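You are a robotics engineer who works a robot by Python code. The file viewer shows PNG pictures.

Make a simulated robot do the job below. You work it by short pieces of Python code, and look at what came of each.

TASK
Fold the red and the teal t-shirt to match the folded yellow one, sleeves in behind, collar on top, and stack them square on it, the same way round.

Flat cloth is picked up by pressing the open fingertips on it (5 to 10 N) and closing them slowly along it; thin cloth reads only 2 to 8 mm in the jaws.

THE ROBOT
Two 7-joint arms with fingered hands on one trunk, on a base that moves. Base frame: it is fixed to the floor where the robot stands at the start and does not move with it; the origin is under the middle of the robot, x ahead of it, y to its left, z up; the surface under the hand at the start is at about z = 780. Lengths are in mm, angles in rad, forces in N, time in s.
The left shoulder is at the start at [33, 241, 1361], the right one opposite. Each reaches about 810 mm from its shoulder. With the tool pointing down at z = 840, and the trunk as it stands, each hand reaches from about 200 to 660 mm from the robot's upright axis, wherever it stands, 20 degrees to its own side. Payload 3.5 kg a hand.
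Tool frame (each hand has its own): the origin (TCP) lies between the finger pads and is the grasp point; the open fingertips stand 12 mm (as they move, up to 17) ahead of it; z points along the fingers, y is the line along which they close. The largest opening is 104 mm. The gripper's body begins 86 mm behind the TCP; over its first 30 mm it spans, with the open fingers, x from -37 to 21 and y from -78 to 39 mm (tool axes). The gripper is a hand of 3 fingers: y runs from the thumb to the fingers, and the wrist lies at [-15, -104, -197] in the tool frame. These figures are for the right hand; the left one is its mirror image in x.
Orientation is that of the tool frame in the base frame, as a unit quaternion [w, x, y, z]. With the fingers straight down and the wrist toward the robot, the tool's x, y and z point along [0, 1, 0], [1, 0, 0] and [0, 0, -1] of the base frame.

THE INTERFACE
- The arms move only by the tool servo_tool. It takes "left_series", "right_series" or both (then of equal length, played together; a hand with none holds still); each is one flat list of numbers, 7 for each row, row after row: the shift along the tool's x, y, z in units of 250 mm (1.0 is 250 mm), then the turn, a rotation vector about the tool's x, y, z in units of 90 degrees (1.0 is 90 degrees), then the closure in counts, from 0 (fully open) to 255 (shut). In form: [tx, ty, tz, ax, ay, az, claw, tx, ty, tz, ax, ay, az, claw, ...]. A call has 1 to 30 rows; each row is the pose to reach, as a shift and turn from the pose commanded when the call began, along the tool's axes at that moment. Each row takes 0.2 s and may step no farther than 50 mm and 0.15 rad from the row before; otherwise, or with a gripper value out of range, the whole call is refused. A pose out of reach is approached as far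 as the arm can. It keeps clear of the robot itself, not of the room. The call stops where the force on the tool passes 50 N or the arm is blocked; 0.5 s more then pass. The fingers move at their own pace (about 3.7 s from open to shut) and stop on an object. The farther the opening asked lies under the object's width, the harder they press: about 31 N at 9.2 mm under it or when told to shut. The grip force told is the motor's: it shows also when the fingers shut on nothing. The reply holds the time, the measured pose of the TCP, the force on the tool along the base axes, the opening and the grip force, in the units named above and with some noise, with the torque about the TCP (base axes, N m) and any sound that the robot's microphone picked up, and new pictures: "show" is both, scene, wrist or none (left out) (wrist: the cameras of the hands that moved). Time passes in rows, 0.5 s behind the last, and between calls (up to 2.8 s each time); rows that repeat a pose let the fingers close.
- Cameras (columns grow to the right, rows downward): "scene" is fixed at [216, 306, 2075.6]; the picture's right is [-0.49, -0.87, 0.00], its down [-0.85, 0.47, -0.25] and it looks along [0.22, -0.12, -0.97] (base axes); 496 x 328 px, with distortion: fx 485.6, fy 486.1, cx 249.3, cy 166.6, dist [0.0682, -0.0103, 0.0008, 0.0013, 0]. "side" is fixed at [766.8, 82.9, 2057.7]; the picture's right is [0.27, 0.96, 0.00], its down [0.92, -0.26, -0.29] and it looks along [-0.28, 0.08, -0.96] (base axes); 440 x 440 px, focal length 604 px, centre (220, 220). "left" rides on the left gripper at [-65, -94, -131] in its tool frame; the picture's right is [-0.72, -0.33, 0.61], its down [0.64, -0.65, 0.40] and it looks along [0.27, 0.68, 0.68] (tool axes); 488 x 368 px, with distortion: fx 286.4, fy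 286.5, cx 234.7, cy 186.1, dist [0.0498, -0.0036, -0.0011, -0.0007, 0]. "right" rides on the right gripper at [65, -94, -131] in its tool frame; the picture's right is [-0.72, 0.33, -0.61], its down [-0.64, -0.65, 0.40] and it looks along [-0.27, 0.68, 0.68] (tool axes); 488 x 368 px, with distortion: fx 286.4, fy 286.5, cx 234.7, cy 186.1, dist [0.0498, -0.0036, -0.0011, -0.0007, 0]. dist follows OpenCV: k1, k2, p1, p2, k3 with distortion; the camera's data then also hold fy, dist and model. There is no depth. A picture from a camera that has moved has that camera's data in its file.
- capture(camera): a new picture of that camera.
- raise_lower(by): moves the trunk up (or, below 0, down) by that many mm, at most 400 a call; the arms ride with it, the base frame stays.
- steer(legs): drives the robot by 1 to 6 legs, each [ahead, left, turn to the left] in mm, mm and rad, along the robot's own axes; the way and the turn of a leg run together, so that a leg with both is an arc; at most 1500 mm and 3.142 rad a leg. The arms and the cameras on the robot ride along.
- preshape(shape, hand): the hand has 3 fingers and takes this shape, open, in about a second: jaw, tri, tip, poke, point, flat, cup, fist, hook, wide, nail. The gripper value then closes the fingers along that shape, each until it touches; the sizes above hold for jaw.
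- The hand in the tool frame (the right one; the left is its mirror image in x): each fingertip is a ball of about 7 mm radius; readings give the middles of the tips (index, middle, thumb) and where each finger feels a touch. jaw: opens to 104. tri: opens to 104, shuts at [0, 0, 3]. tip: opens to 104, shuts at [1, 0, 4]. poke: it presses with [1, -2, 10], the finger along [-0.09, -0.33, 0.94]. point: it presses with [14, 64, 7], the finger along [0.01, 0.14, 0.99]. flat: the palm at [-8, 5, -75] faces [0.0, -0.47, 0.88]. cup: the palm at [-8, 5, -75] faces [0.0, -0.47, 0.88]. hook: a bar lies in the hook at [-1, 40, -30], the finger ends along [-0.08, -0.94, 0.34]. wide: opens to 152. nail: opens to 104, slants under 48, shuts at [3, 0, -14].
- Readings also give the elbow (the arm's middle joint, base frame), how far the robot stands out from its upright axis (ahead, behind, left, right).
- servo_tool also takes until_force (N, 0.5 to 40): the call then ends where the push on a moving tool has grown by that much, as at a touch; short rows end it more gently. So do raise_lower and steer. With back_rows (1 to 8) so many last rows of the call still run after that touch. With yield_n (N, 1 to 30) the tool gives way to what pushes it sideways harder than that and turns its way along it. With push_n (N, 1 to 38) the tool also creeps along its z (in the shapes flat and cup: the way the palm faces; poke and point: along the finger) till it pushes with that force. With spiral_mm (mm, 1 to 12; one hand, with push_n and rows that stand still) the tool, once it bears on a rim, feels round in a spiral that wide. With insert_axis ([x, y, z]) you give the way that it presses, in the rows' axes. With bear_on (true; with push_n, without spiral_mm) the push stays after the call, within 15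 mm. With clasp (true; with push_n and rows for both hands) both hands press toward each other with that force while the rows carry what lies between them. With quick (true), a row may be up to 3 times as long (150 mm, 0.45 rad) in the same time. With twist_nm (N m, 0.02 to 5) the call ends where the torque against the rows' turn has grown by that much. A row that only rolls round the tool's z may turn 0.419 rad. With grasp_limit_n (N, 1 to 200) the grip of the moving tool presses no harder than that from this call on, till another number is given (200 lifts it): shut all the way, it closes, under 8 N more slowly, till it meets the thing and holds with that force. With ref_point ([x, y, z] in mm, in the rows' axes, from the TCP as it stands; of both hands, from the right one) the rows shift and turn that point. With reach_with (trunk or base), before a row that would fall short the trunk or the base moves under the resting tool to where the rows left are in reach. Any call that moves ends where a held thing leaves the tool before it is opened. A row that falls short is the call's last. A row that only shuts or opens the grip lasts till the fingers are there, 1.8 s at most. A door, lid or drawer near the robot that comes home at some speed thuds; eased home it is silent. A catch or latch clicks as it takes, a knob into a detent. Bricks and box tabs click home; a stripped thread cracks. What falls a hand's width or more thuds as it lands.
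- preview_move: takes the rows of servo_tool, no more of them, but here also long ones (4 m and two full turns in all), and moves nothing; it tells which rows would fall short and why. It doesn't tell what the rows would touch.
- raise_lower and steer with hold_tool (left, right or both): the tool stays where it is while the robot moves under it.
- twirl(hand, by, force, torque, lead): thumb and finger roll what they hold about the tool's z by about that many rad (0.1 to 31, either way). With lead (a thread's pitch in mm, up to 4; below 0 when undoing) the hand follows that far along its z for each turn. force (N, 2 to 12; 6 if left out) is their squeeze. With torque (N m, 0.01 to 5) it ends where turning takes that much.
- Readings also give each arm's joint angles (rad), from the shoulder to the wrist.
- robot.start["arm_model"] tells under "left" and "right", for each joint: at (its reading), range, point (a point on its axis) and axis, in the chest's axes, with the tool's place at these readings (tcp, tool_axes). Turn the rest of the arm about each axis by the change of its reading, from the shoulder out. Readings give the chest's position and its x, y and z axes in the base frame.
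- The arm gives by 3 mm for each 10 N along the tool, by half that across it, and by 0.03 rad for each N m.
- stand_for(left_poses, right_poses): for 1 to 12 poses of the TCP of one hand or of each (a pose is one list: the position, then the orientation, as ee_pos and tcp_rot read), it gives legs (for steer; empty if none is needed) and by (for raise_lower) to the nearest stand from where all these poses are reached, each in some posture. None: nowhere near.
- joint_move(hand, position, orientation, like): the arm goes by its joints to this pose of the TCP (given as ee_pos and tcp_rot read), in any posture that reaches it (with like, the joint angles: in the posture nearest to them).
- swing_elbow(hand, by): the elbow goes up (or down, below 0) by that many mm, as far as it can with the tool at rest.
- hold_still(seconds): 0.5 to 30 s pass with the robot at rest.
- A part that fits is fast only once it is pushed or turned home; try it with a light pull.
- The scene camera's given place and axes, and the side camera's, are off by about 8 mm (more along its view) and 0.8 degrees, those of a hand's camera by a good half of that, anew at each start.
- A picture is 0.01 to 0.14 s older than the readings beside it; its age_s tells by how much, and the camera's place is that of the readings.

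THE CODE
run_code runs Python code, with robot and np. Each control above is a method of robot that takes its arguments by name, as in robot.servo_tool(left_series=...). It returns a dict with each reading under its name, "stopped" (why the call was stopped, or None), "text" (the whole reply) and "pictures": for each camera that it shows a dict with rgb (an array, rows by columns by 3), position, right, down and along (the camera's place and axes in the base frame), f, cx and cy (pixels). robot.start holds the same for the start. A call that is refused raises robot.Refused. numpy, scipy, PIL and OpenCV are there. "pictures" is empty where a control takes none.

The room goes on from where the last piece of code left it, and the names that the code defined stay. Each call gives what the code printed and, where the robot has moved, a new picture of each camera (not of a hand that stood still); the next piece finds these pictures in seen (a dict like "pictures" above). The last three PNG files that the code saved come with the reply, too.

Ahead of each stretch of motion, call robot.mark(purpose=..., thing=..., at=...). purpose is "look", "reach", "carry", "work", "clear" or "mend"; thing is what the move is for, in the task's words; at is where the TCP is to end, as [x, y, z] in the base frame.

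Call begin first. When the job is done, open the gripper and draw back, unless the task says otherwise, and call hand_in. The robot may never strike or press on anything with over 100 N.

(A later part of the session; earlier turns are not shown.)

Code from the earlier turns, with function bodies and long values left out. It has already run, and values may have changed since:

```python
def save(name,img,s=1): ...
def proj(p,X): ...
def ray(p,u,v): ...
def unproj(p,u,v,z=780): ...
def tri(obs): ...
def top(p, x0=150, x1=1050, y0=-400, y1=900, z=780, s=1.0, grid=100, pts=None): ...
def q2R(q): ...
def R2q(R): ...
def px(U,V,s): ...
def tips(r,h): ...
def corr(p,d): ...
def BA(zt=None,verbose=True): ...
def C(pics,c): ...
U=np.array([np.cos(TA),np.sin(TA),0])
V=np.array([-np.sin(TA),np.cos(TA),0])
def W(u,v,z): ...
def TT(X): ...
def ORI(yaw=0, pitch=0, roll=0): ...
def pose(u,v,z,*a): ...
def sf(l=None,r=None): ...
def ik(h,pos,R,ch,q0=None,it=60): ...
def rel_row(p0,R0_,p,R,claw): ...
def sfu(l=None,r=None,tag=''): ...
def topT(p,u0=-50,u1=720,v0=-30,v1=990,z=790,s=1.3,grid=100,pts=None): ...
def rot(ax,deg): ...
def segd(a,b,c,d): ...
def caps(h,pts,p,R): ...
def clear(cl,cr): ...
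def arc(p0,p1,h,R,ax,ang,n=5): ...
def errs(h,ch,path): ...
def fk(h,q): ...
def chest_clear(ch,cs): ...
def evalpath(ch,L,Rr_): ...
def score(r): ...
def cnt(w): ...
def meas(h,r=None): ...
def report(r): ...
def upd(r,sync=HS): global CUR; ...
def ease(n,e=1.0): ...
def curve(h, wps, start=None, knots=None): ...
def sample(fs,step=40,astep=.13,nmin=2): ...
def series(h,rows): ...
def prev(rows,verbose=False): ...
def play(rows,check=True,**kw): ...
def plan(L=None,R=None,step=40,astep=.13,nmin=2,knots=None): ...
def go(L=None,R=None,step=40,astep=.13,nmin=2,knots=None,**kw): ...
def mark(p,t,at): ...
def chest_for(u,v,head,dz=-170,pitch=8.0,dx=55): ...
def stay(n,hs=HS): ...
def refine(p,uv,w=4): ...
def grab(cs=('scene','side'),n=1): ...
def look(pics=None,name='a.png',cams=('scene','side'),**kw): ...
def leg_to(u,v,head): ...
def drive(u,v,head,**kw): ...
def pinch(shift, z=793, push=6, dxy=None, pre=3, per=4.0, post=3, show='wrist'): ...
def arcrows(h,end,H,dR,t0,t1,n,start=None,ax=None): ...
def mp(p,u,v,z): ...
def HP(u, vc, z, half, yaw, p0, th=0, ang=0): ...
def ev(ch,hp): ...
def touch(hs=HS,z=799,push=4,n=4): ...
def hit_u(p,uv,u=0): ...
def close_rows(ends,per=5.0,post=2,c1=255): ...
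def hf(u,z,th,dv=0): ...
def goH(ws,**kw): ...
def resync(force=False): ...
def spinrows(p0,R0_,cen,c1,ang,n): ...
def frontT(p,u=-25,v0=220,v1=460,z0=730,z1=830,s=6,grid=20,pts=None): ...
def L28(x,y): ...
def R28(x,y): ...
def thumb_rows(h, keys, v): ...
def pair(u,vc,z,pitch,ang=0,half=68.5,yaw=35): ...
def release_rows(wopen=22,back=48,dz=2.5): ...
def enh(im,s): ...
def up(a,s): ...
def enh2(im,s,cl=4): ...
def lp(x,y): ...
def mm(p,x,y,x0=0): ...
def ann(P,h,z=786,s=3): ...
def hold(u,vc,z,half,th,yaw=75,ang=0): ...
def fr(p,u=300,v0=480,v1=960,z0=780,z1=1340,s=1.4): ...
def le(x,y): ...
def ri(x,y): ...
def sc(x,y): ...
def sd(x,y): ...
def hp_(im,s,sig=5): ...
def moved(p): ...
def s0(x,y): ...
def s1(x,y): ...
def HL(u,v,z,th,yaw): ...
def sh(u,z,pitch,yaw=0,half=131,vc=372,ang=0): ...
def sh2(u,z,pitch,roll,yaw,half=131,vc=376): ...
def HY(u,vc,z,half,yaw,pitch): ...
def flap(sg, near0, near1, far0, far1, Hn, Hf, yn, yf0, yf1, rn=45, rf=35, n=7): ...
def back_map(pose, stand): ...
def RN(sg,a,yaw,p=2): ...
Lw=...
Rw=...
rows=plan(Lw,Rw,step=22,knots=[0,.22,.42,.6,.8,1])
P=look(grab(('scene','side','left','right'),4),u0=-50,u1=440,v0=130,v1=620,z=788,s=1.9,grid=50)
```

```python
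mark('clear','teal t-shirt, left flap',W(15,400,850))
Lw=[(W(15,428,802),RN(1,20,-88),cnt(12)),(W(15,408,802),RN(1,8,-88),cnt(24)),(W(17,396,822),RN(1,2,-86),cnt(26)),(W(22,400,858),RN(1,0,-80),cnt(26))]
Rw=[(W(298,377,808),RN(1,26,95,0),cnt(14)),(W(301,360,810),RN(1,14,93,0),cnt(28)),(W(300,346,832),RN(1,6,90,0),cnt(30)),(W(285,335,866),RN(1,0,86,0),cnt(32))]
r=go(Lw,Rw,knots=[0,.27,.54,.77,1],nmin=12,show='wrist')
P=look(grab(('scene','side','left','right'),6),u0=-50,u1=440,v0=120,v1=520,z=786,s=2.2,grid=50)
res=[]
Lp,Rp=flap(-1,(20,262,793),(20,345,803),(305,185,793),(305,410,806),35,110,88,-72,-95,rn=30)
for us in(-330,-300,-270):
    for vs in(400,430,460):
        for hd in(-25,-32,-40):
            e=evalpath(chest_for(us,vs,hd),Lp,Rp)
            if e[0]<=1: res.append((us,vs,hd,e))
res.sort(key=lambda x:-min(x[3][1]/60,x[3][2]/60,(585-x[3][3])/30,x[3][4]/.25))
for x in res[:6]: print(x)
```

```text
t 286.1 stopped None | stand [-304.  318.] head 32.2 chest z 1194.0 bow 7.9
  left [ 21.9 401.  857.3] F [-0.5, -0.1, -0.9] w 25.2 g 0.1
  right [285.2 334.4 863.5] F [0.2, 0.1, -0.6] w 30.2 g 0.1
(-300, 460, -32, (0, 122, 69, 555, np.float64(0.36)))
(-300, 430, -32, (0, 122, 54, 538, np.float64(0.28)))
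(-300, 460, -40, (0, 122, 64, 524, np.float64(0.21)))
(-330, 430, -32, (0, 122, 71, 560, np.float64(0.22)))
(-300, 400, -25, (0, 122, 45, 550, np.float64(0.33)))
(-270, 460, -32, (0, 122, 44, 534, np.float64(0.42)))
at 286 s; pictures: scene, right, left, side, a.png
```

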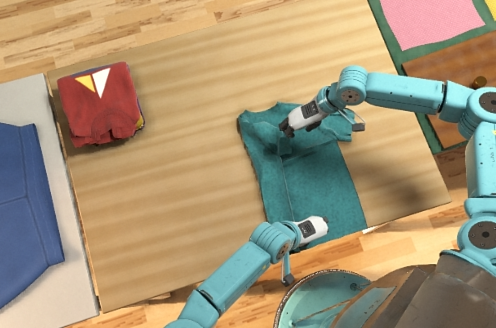

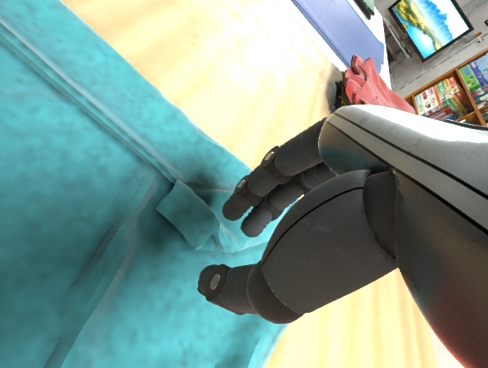

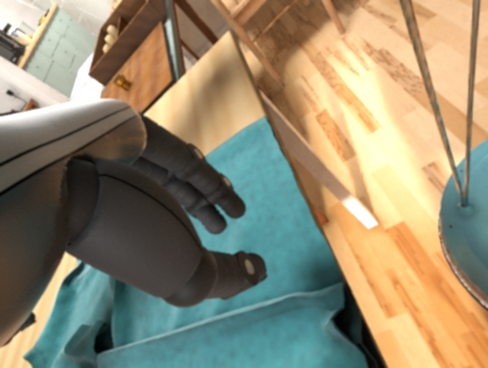

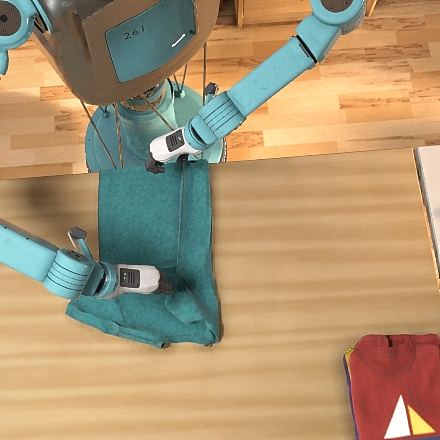

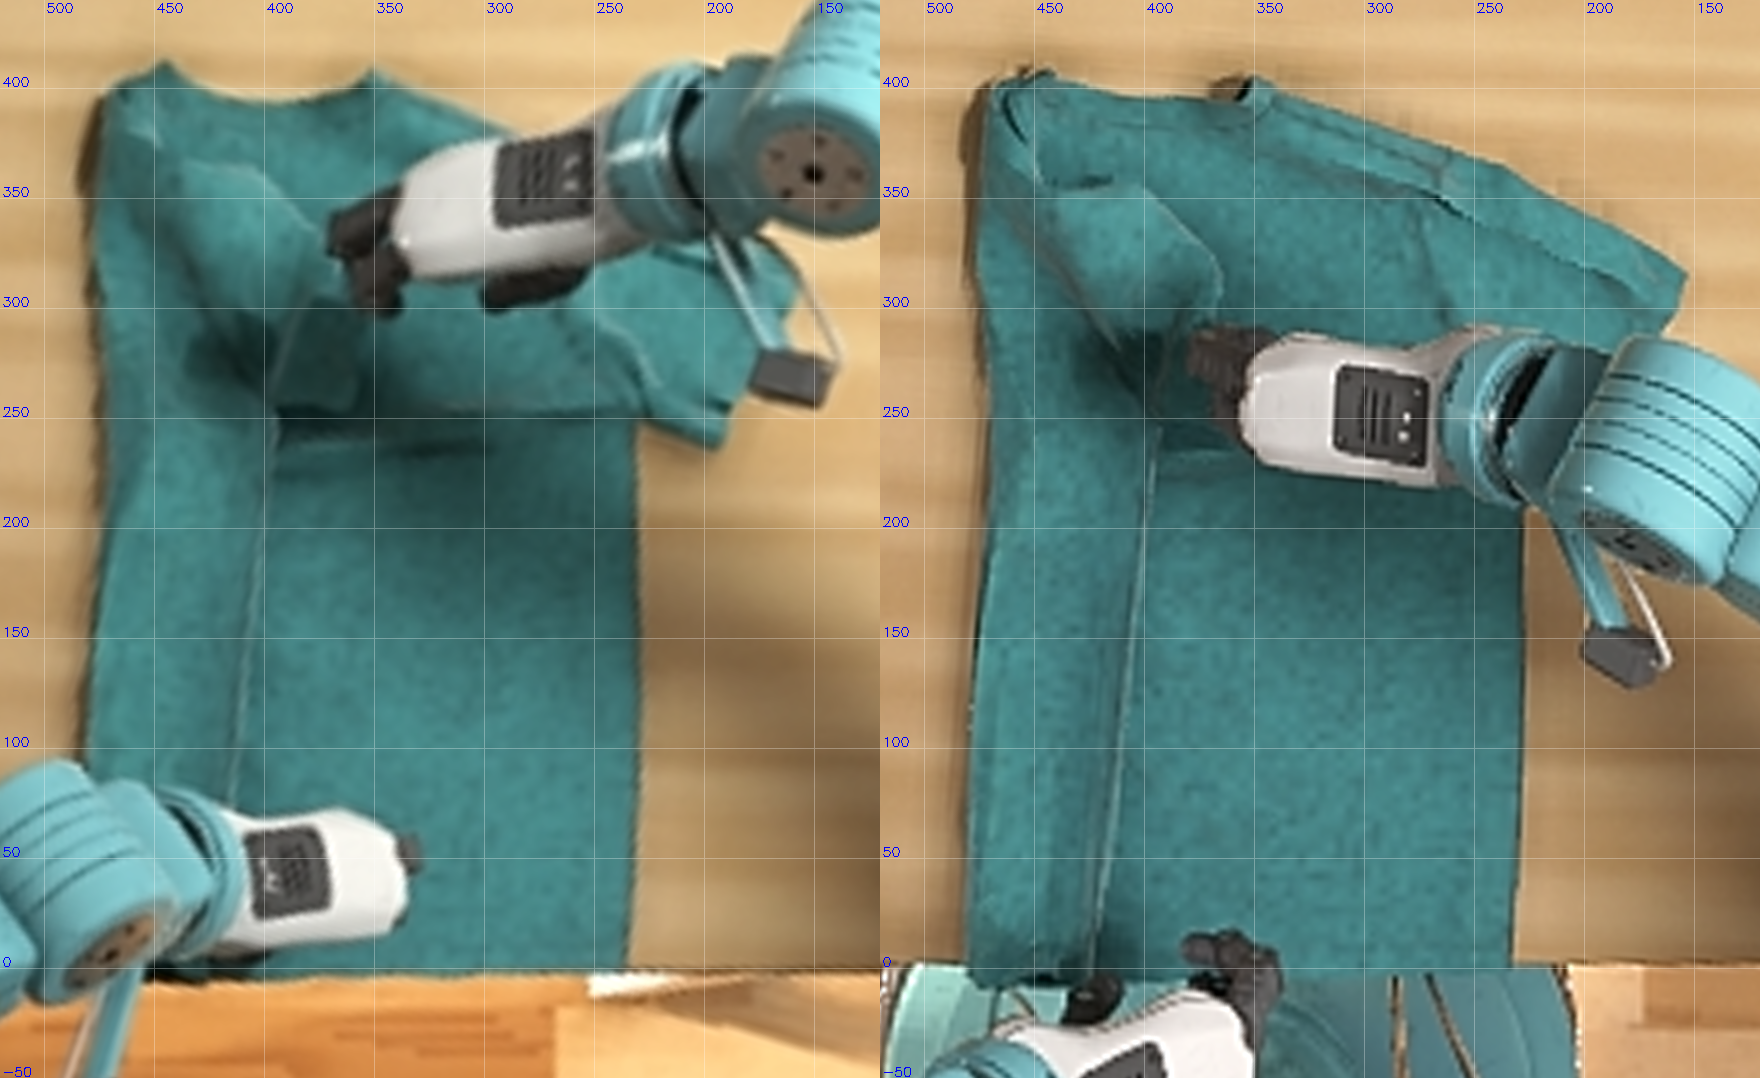

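```python
st=(-300,460,-32)
tl=back_map((W(306,178,862),ORI(-70,0)),st); tr=back_map((W(22,256,858),ORI(86,2)),st)
print(TT(tl[0]).round(),TT(tr[0]).round())
Lw=[(W(50,560,872),ORI(-52,1),cnt(28)),(*tl,cnt(30))]; Rw=[(W(170,400,872),ORI(112,1)),(*tr,cnt(32))]
rows=plan(Lw,Rw,step=42,astep=.145); print(len(rows['left']))
print(evalpath(chest_for(-304,318,32),[x[:2] for x in rows['left']],[x[:2] for x in rows['right']]))
if prev(rows,True):
    mark('reach','teal t-shirt, right side and sleeve',W(306,176,793))
    r=play(rows,check=False); r=drive(*st)
    r=go([(W(307,175,815),ORI(-70,0))],[(W(20,253,812),ORI(88,2))],step=20,show='wrist')
    P=grab(('scene','side','left','right'),4)
    save('a.png',ann(P,'left')); save('b.png',ann(P,'right'))
```

```text
[213. 742. 862.] [ 20. 520. 858.]
13
(0, 119, 79, 536, np.float64(0.56))
PREVIEW every row is in reach
left fingertips at the last pose, as now bent (base frame): [[530.0, 403.0, 857.0], [534.0, 419.0, 857.0], [492.0, 420.0, 858.0]]
right fingertips at the last pose, as now bent (base frame): [[259.0, 241.0, 853.0], [270.0, 254.0, 853.0], [298.0, 215.0, 852.0]]
t 289.1 stopped None | stand [-304.  318.] head 32.2 chest z 1194.3 bow 7.9
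  left [212.9 742.  861. ] F [-0.4, -0.9, -0.1] w 28.8 g 0.0
  right [ 19.9 518.4 856.2] F [0.6, -0.8, -0.1] w 30.2 g 0.1
t 292.4 stopped None | stand [-301.  460.] head -31.8 chest z 1194.3 bow 7.9
  left [303.9 175.7 861.5] F [-0.7, 0.2, -0.7] w 28.8 g 0.2
  right [ 18.5 252.2 856.1] F [-0.3, -0.6, -0.2] w 30.2 g 0.1
t 293.6 stopped None | stand [-301.  460.] head -31.8 chest z 1194.3 bow 7.9
  left [306.8 175.  815.1] F [-0.4, -0.2, -0.5] w 28.8 g 0.1
  right [ 19.5 252.9 812.3] F [-0.1, -0.3, 0.0] w 30.2 g 0.1
at 294 s; pictures: scene, right, left, side, a.png, b.png
```

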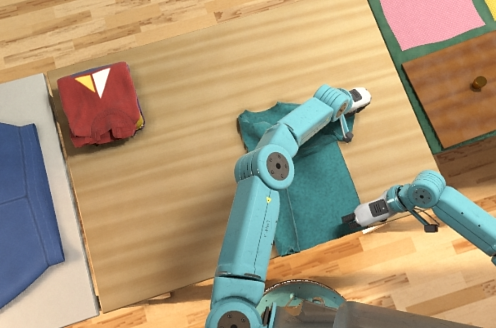

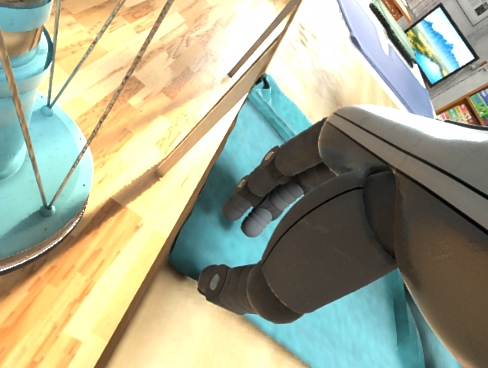

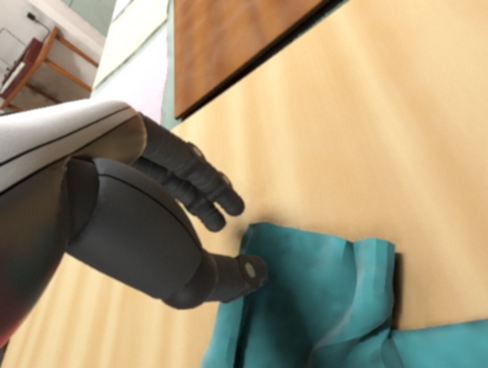

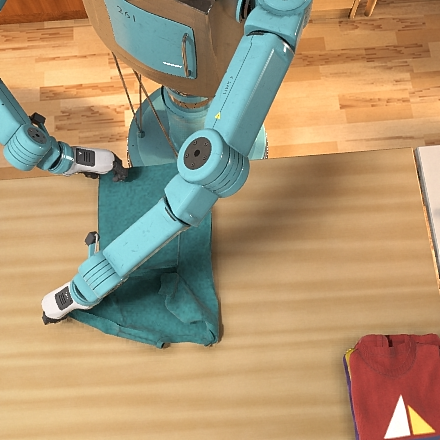

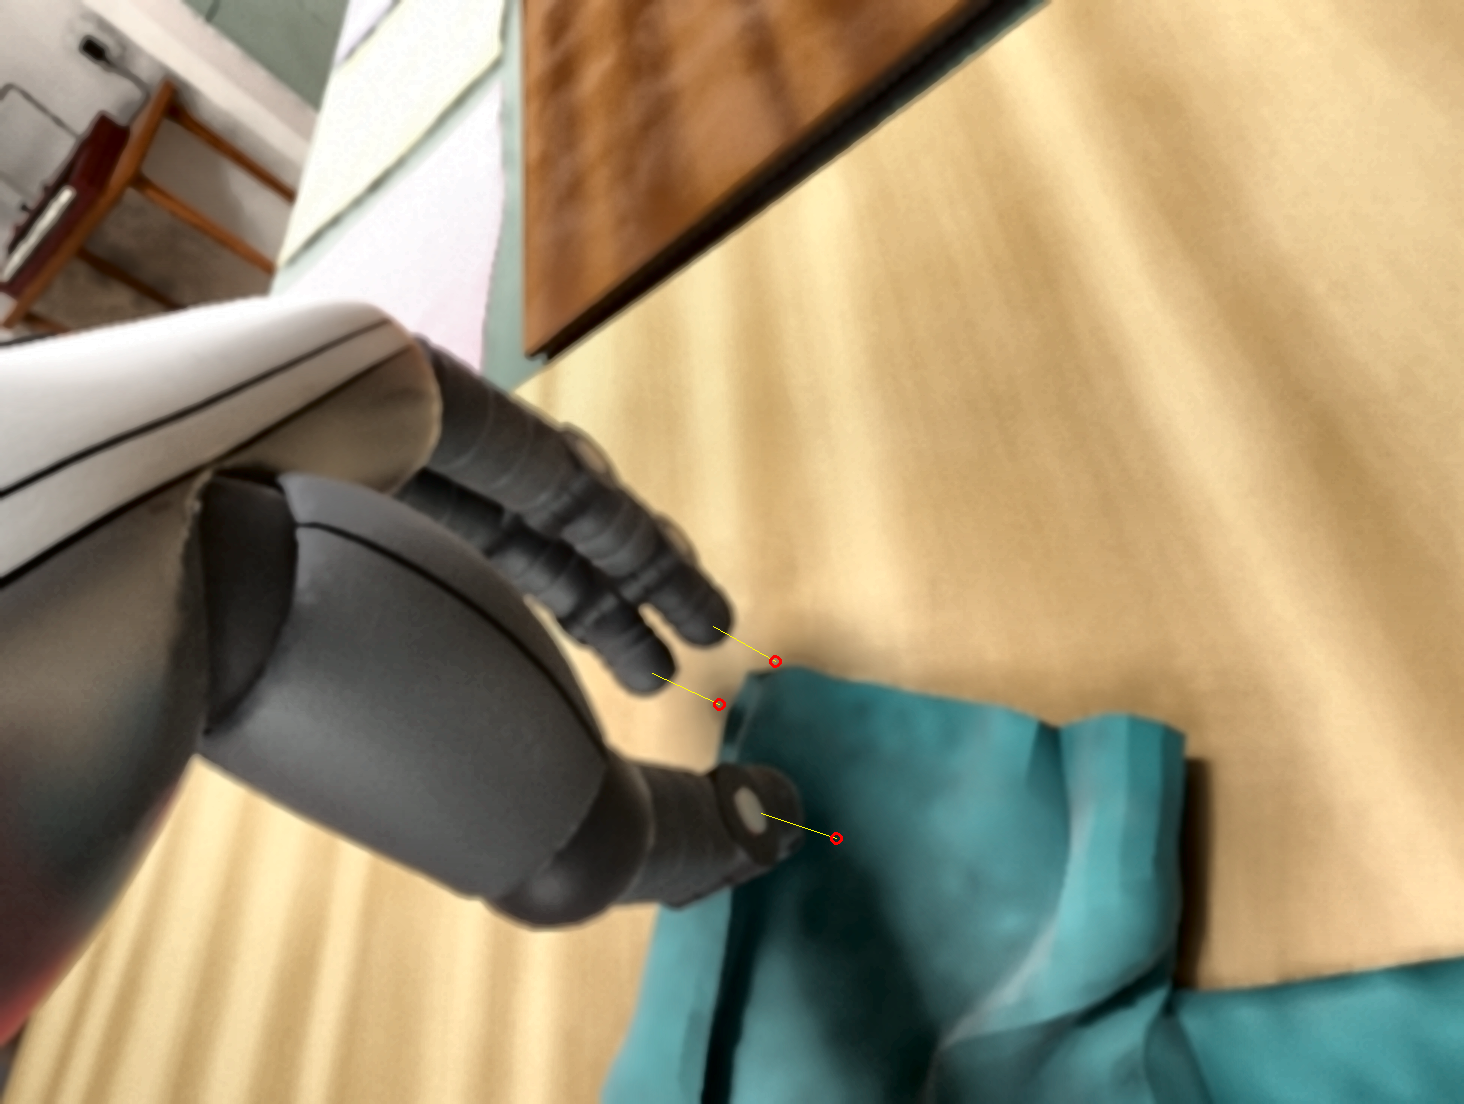

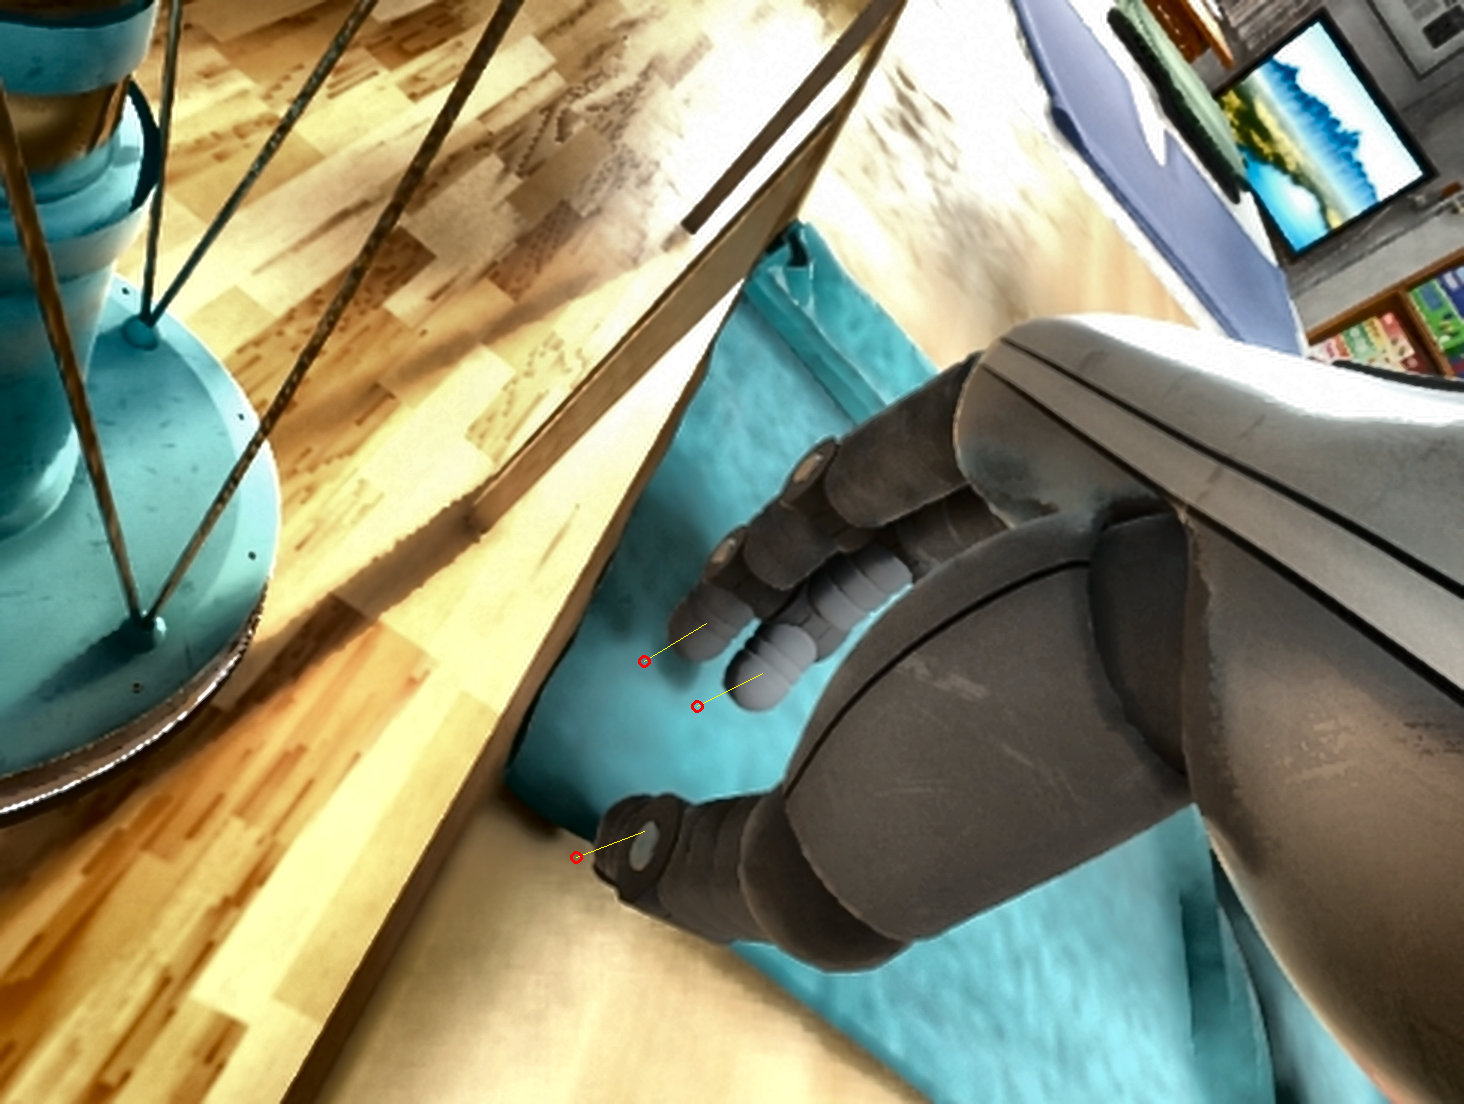

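```python
r=pinch({'left':-11,'right':13},z={'left':794,'right':794},dxy={'left':-U*8+V*4,'right':V*1})
P=look(grab(('scene','side','left','right'),4),u0=-50,u1=440,v0=120,v1=520,z=786,s=2.2,grid=50)
save('b.png',np.hstack([enh(P['left']['rgb'],2),enh(P['right']['rgb'],2)]))
```

```text
t 295.2 stopped None | stand [-301.  460.] head -31.8 chest z 1194.3 bow 7.9
  left [299.4 178.8 793.9] F [0.1, -0.2, 0.6] w 28.8 g 0.2
  right [ 20.1 253.6 794.4] F [-0.2, -0.8, 0.2] w 30.2 g 0.0
t 298.8 stopped None | stand [-301.  460.] head -31.8 chest z 1194.4 bow 7.8
  left [294.6 187.8 792.4] F [-1.2, -1.1, 6.4] w 1.4 g 30.9
  right [ 20.2 268.2 792.6] F [-1.7, -0.6, 7.6] w 4.0 g 30.8
   > left_mean force: [-1.05, -0.89, 6.7]
   > right_mean force: [-0.53, -1.02, 7.2]
at 299 s; pictures: scene, right, left, side, a.png, b.png
```

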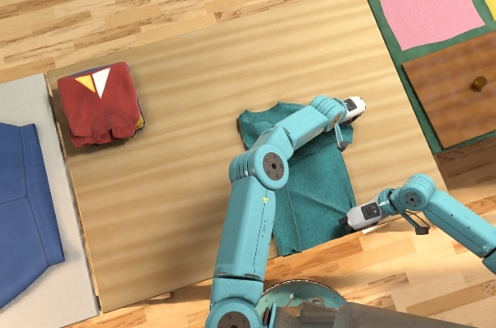

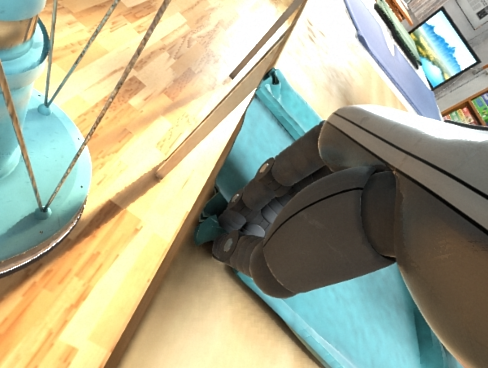

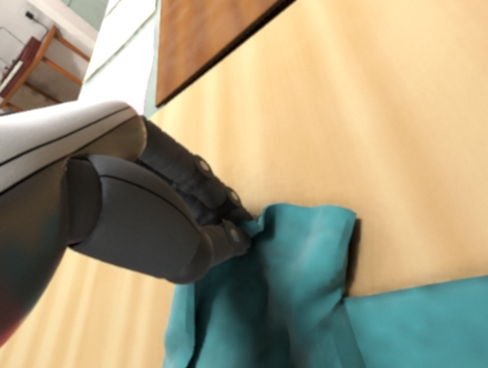

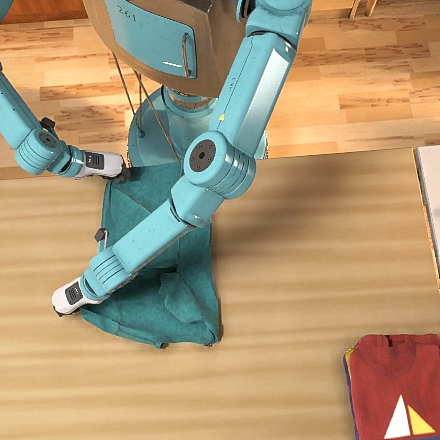

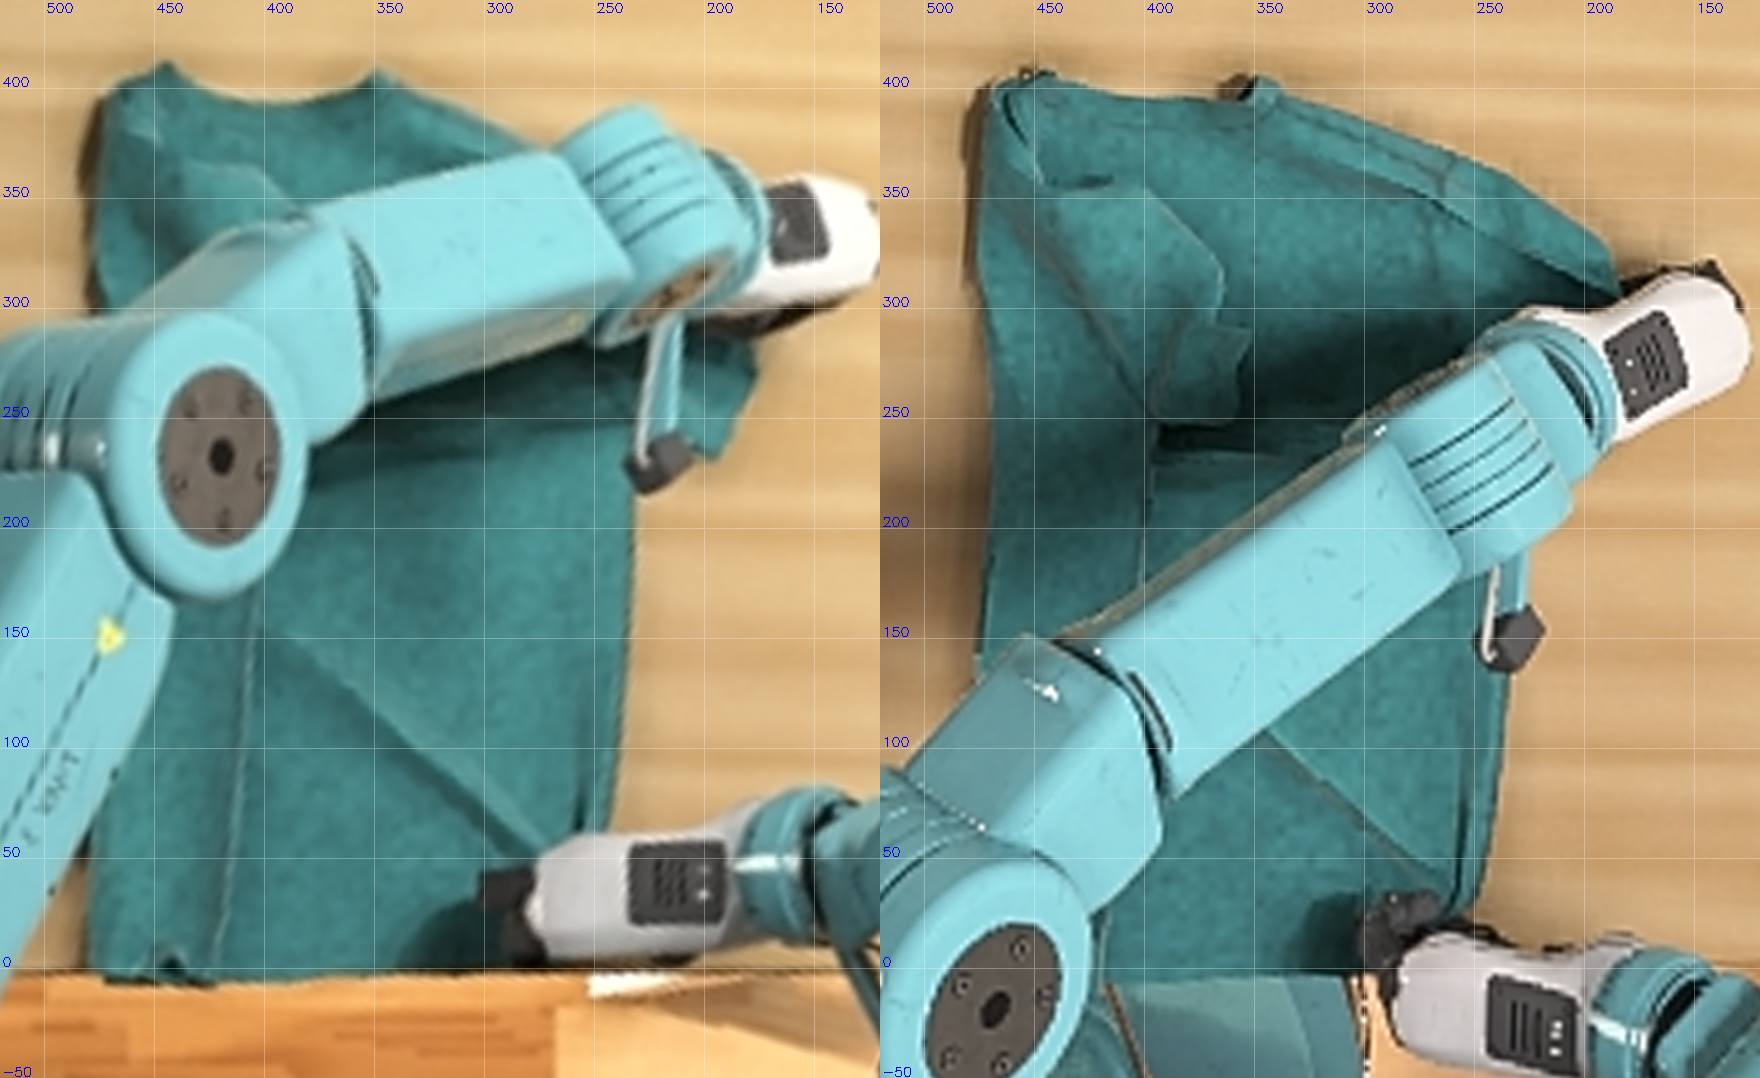

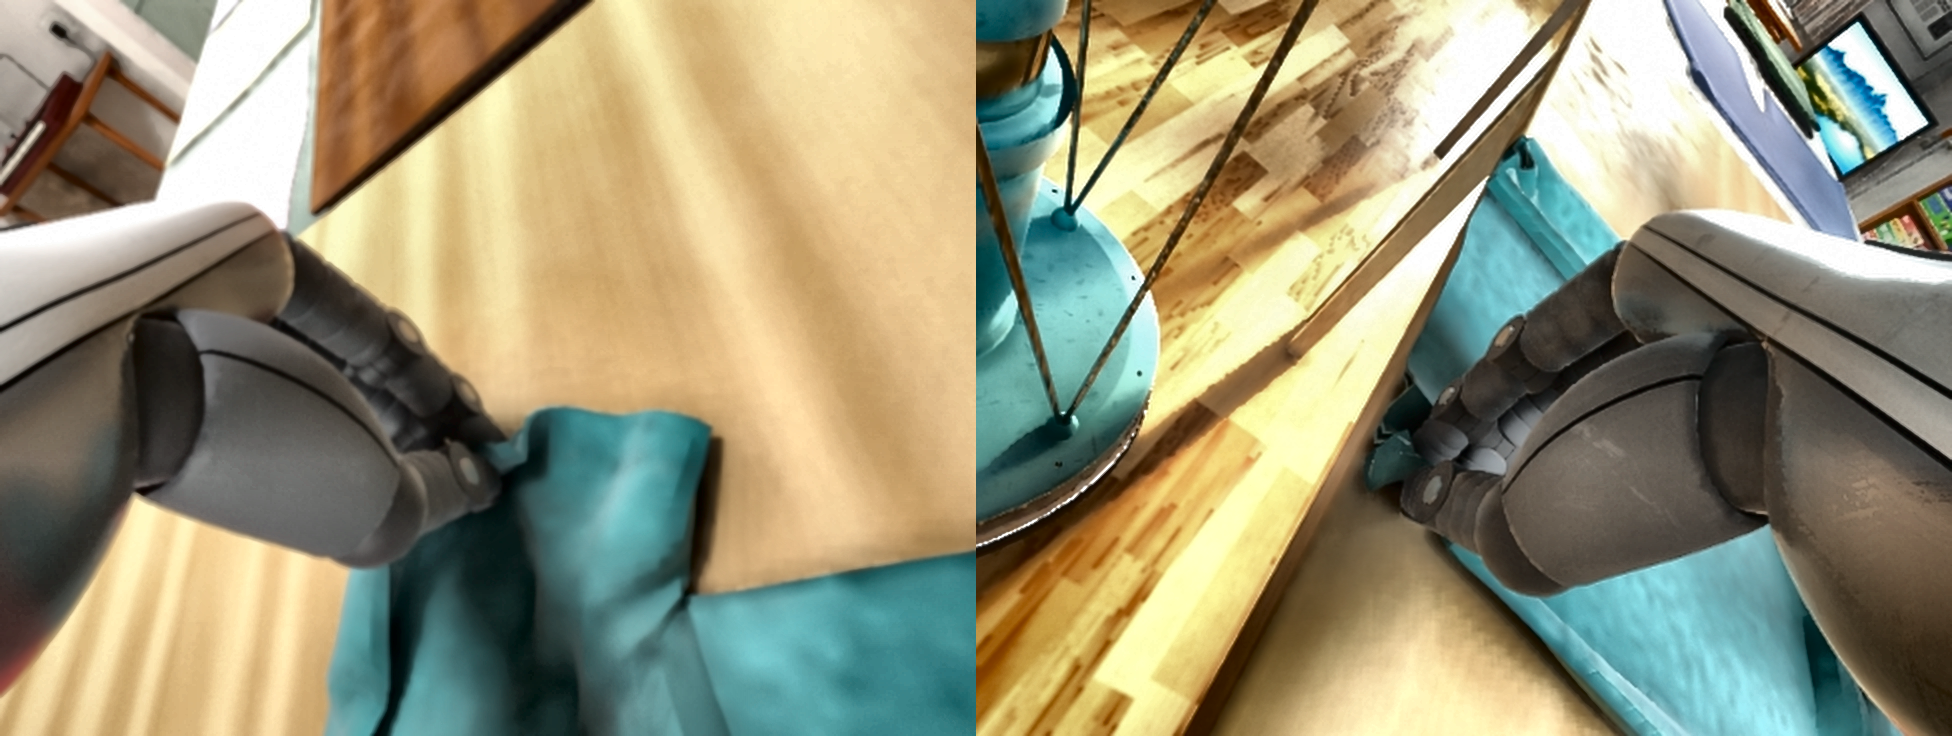

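```python
Rw=[(W(19,272,803),RN(-1,2,88)),(W(19,286,815),RN(-1,8,88)),(W(19,305,822),RN(-1,16,88)),(W(19,326,815),RN(-1,24,88)),(W(19,343,804),RN(-1,30,88))]
Lw=[(W(297,212,832),RN(-1,5,-72,0)),(W(299,258,872),RN(-1,13,-77,0)),(W(300,305,886),RN(-1,21,-84,0)),(W(299,358,858),RN(-1,29,-92,0)),(W(298,404,818),RN(-1,35,-98,0))]
print(evalpath(chest_for(-301,460,-31.8),Lw,Rw))
rows=plan(Lw,Rw,step=22,knots=[0,.2,.41,.6,.8,1]); print(len(rows['left']))
if prev(rows,True):
    mark('work','teal t-shirt, fold right side and sleeve in',Lw[-1][0])
    r=play(rows,check=False,show='wrist')
    P=look(grab(('scene','side','left','right'),4),u0=-50,u1=440,v0=180,v1=560,z=788,s=2.2,grid=50)
    save('b.png',np.hstack([enh(P['left']['rgb'],2),enh(P['right']['rgb'],2)]))
```

```text
(0, 124, 70, 516, np.float64(0.37))
18
PREVIEW every row is in reach
left fingertips at the last pose, as now bent (base frame): [[525.0, 62.0, 815.0], [542.0, 57.0, 818.0], [534.0, 69.0, 813.0]]
right fingertips at the last pose, as now bent (base frame): [[243.0, 65.0, 795.0], [257.0, 58.0, 798.0], [245.0, 53.0, 804.0]]
t 303.3 stopped None | stand [-301.  460.] head -31.8 chest z 1194.3 bow 7.9
  left [298.3 405.2 816.1] F [-1.0, -0.5, -0.4] w 0.0 g 31.3
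  right [ 18.7 341.9 803.5] F [1.1, 1.1, 0.2] w 4.0 g 30.8
at 304 s; pictures: scene, right, left, side, a.png, b.png
```

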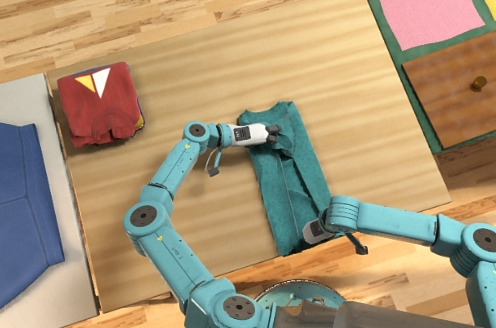

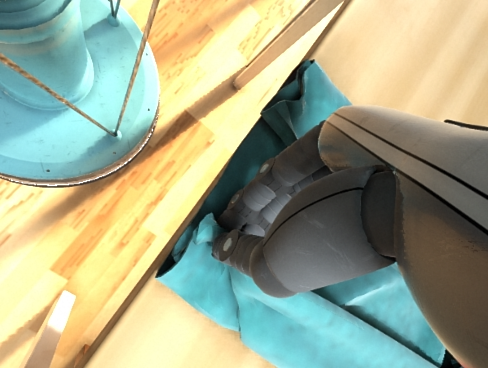

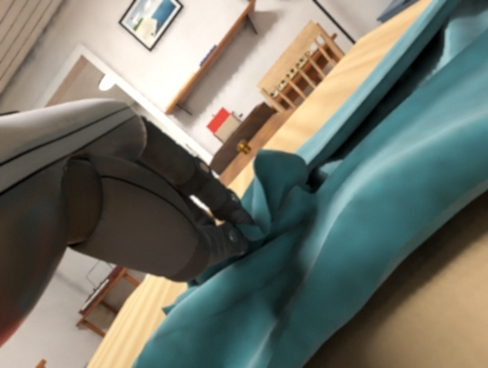

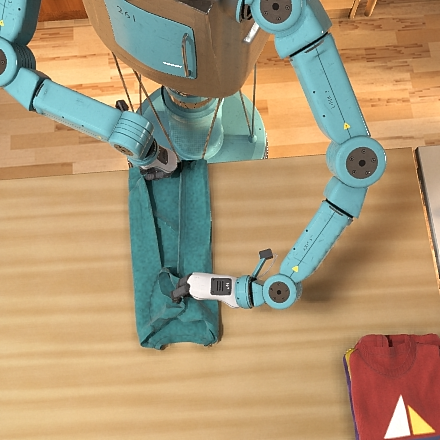

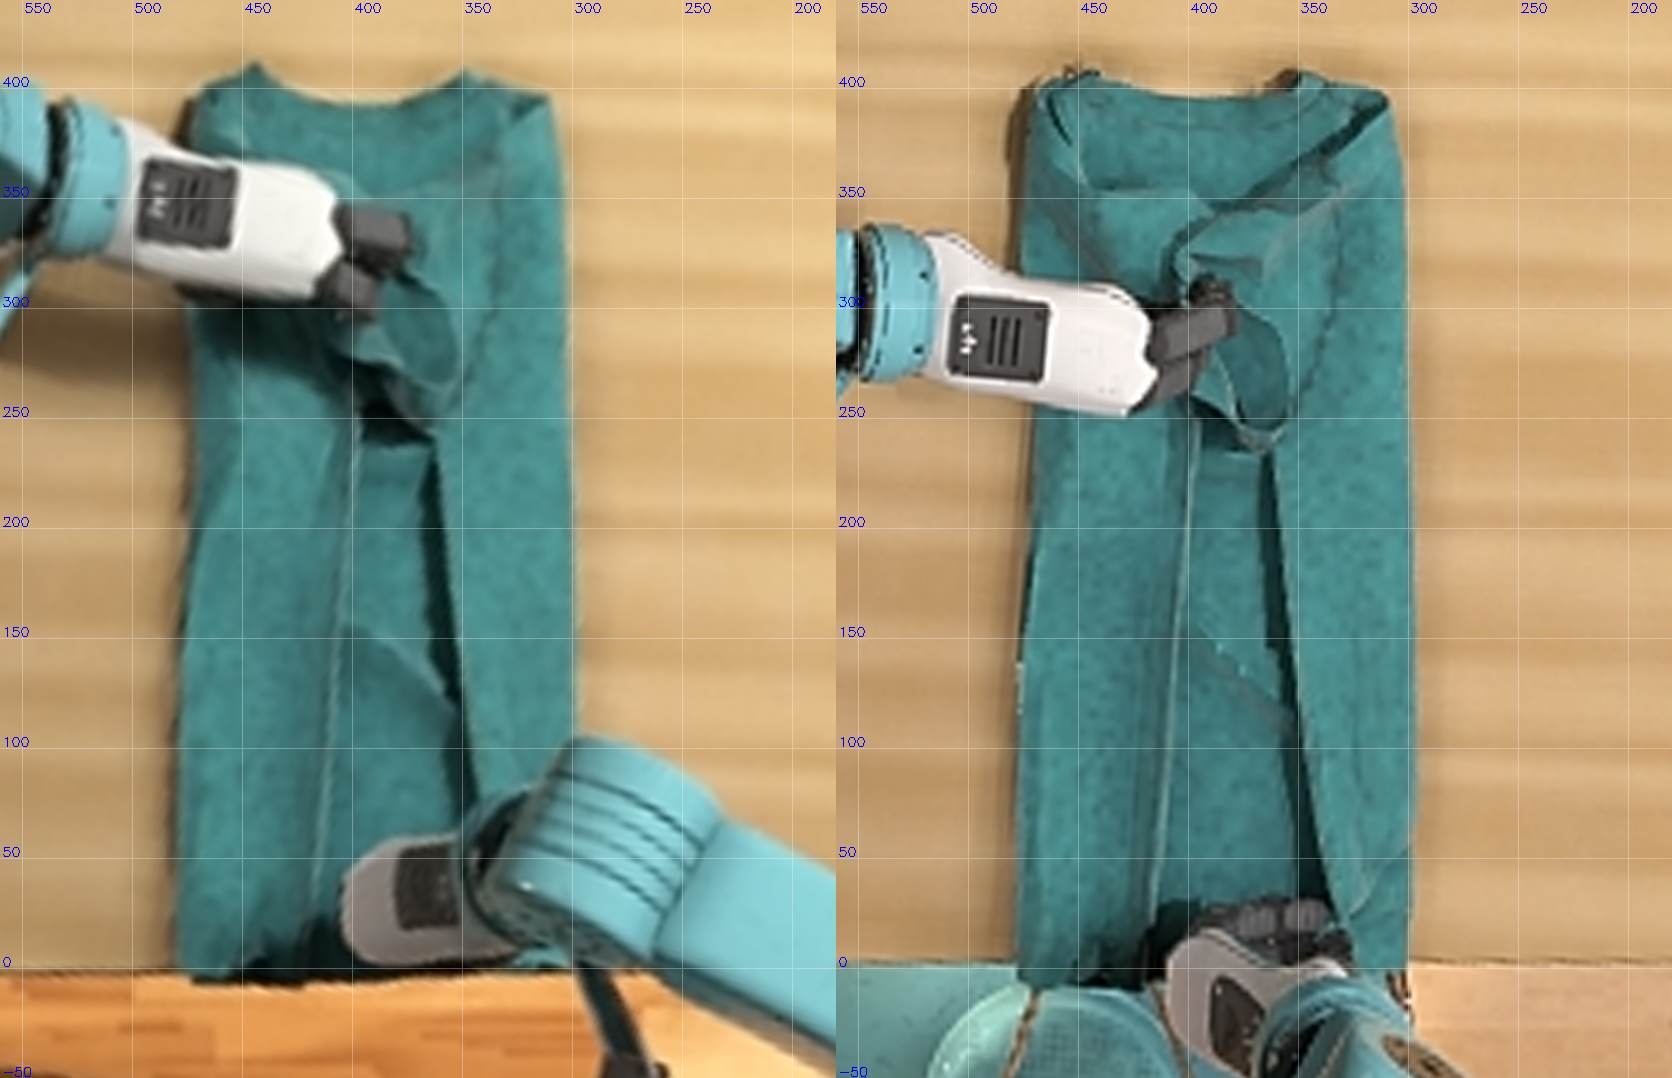

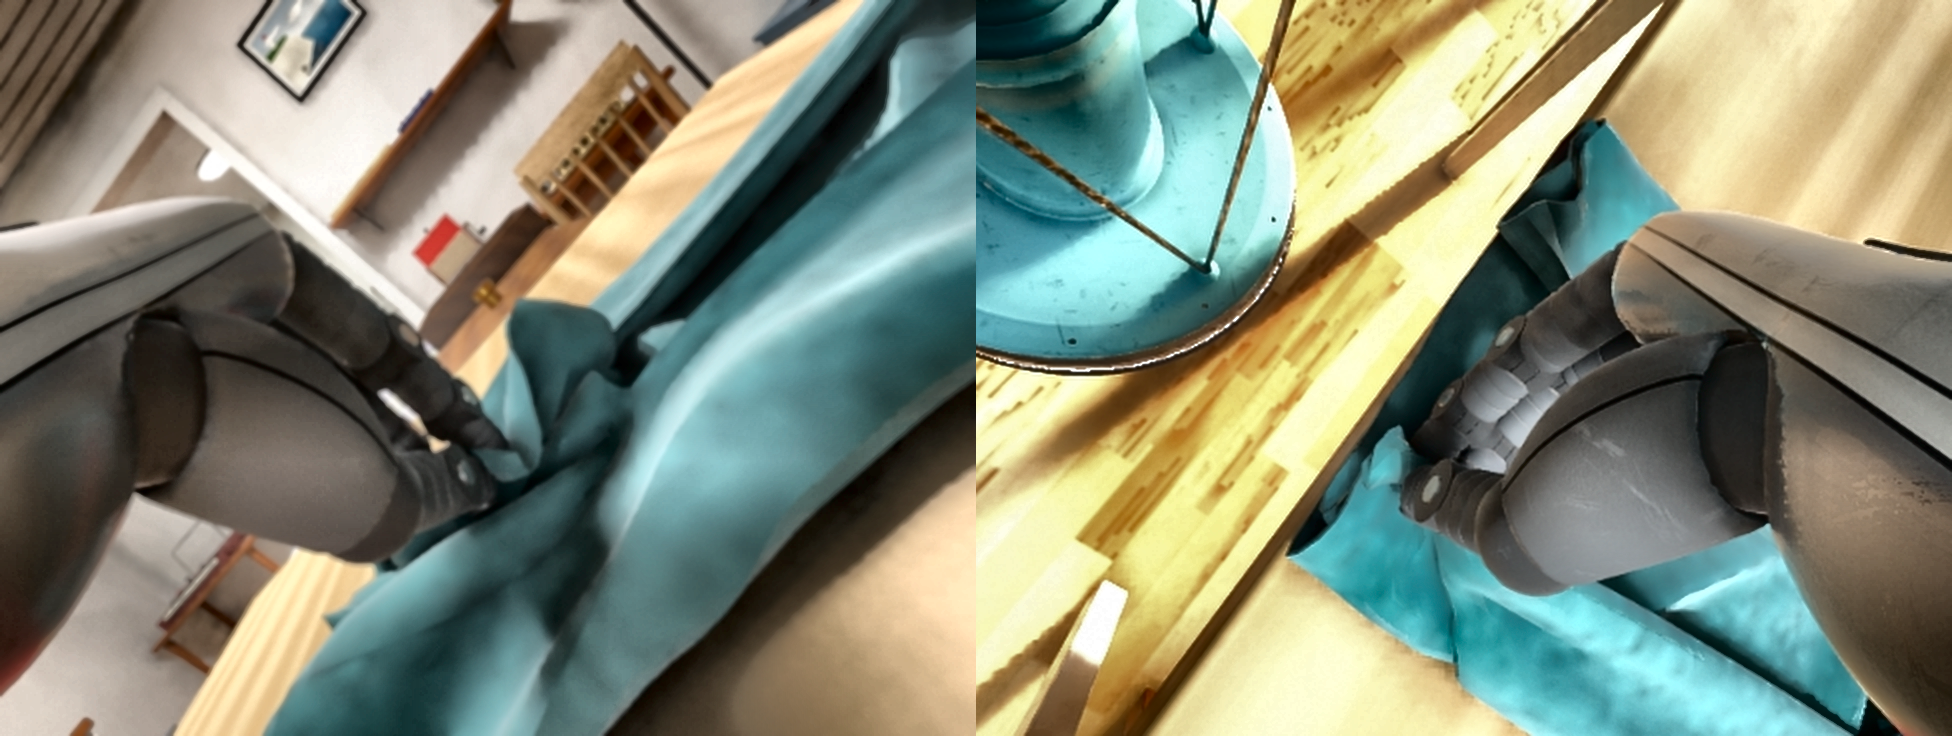

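```python
mark('clear','teal t-shirt, right flap',W(58,388,805))
Rw=[(W(19,353,802),RN(-1,20,88),cnt(12)),(W(19,373,802),RN(-1,8,88),cnt(24)),(W(32,386,816),RN(-1,2,86),cnt(22)),(W(60,386,806),RN(-1,0,82,1),cnt(18))]
Lw=[(W(297,413,816),RN(-1,26,-98,0),cnt(14)),(W(293,432,817),RN(-1,14,-95,0),cnt(28)),(W(288,432,838),RN(-1,5,-90,0),cnt(26)),(W(280,398,832),RN(-1,0,-85,0),cnt(24))]
r=go(Lw,Rw,knots=[0,.26,.52,.75,1],nmin=13,show='wrist')
P=look(grab(('scene','side','left','right'),4),u0=-50,u1=440,v0=180,v1=560,z=788,s=2.2,grid=50)
save('b.png',np.hstack([enh(P['left']['rgb'],2),enh(P['right']['rgb'],2)]))
```

```text
t 306.7 stopped None | stand [-301.  460.] head -31.8 chest z 1193.7 bow 7.9
  left [280.7 399.4 829.7] F [0.0, 0.4, -0.2] w 24.1 g 0.0
  right [ 60.4 385.2 805.5] F [0.0, -0.2, 0.0] w 18.4 g 0.1
at 307 s; pictures: scene, right, left, side, a.png, b.png
```

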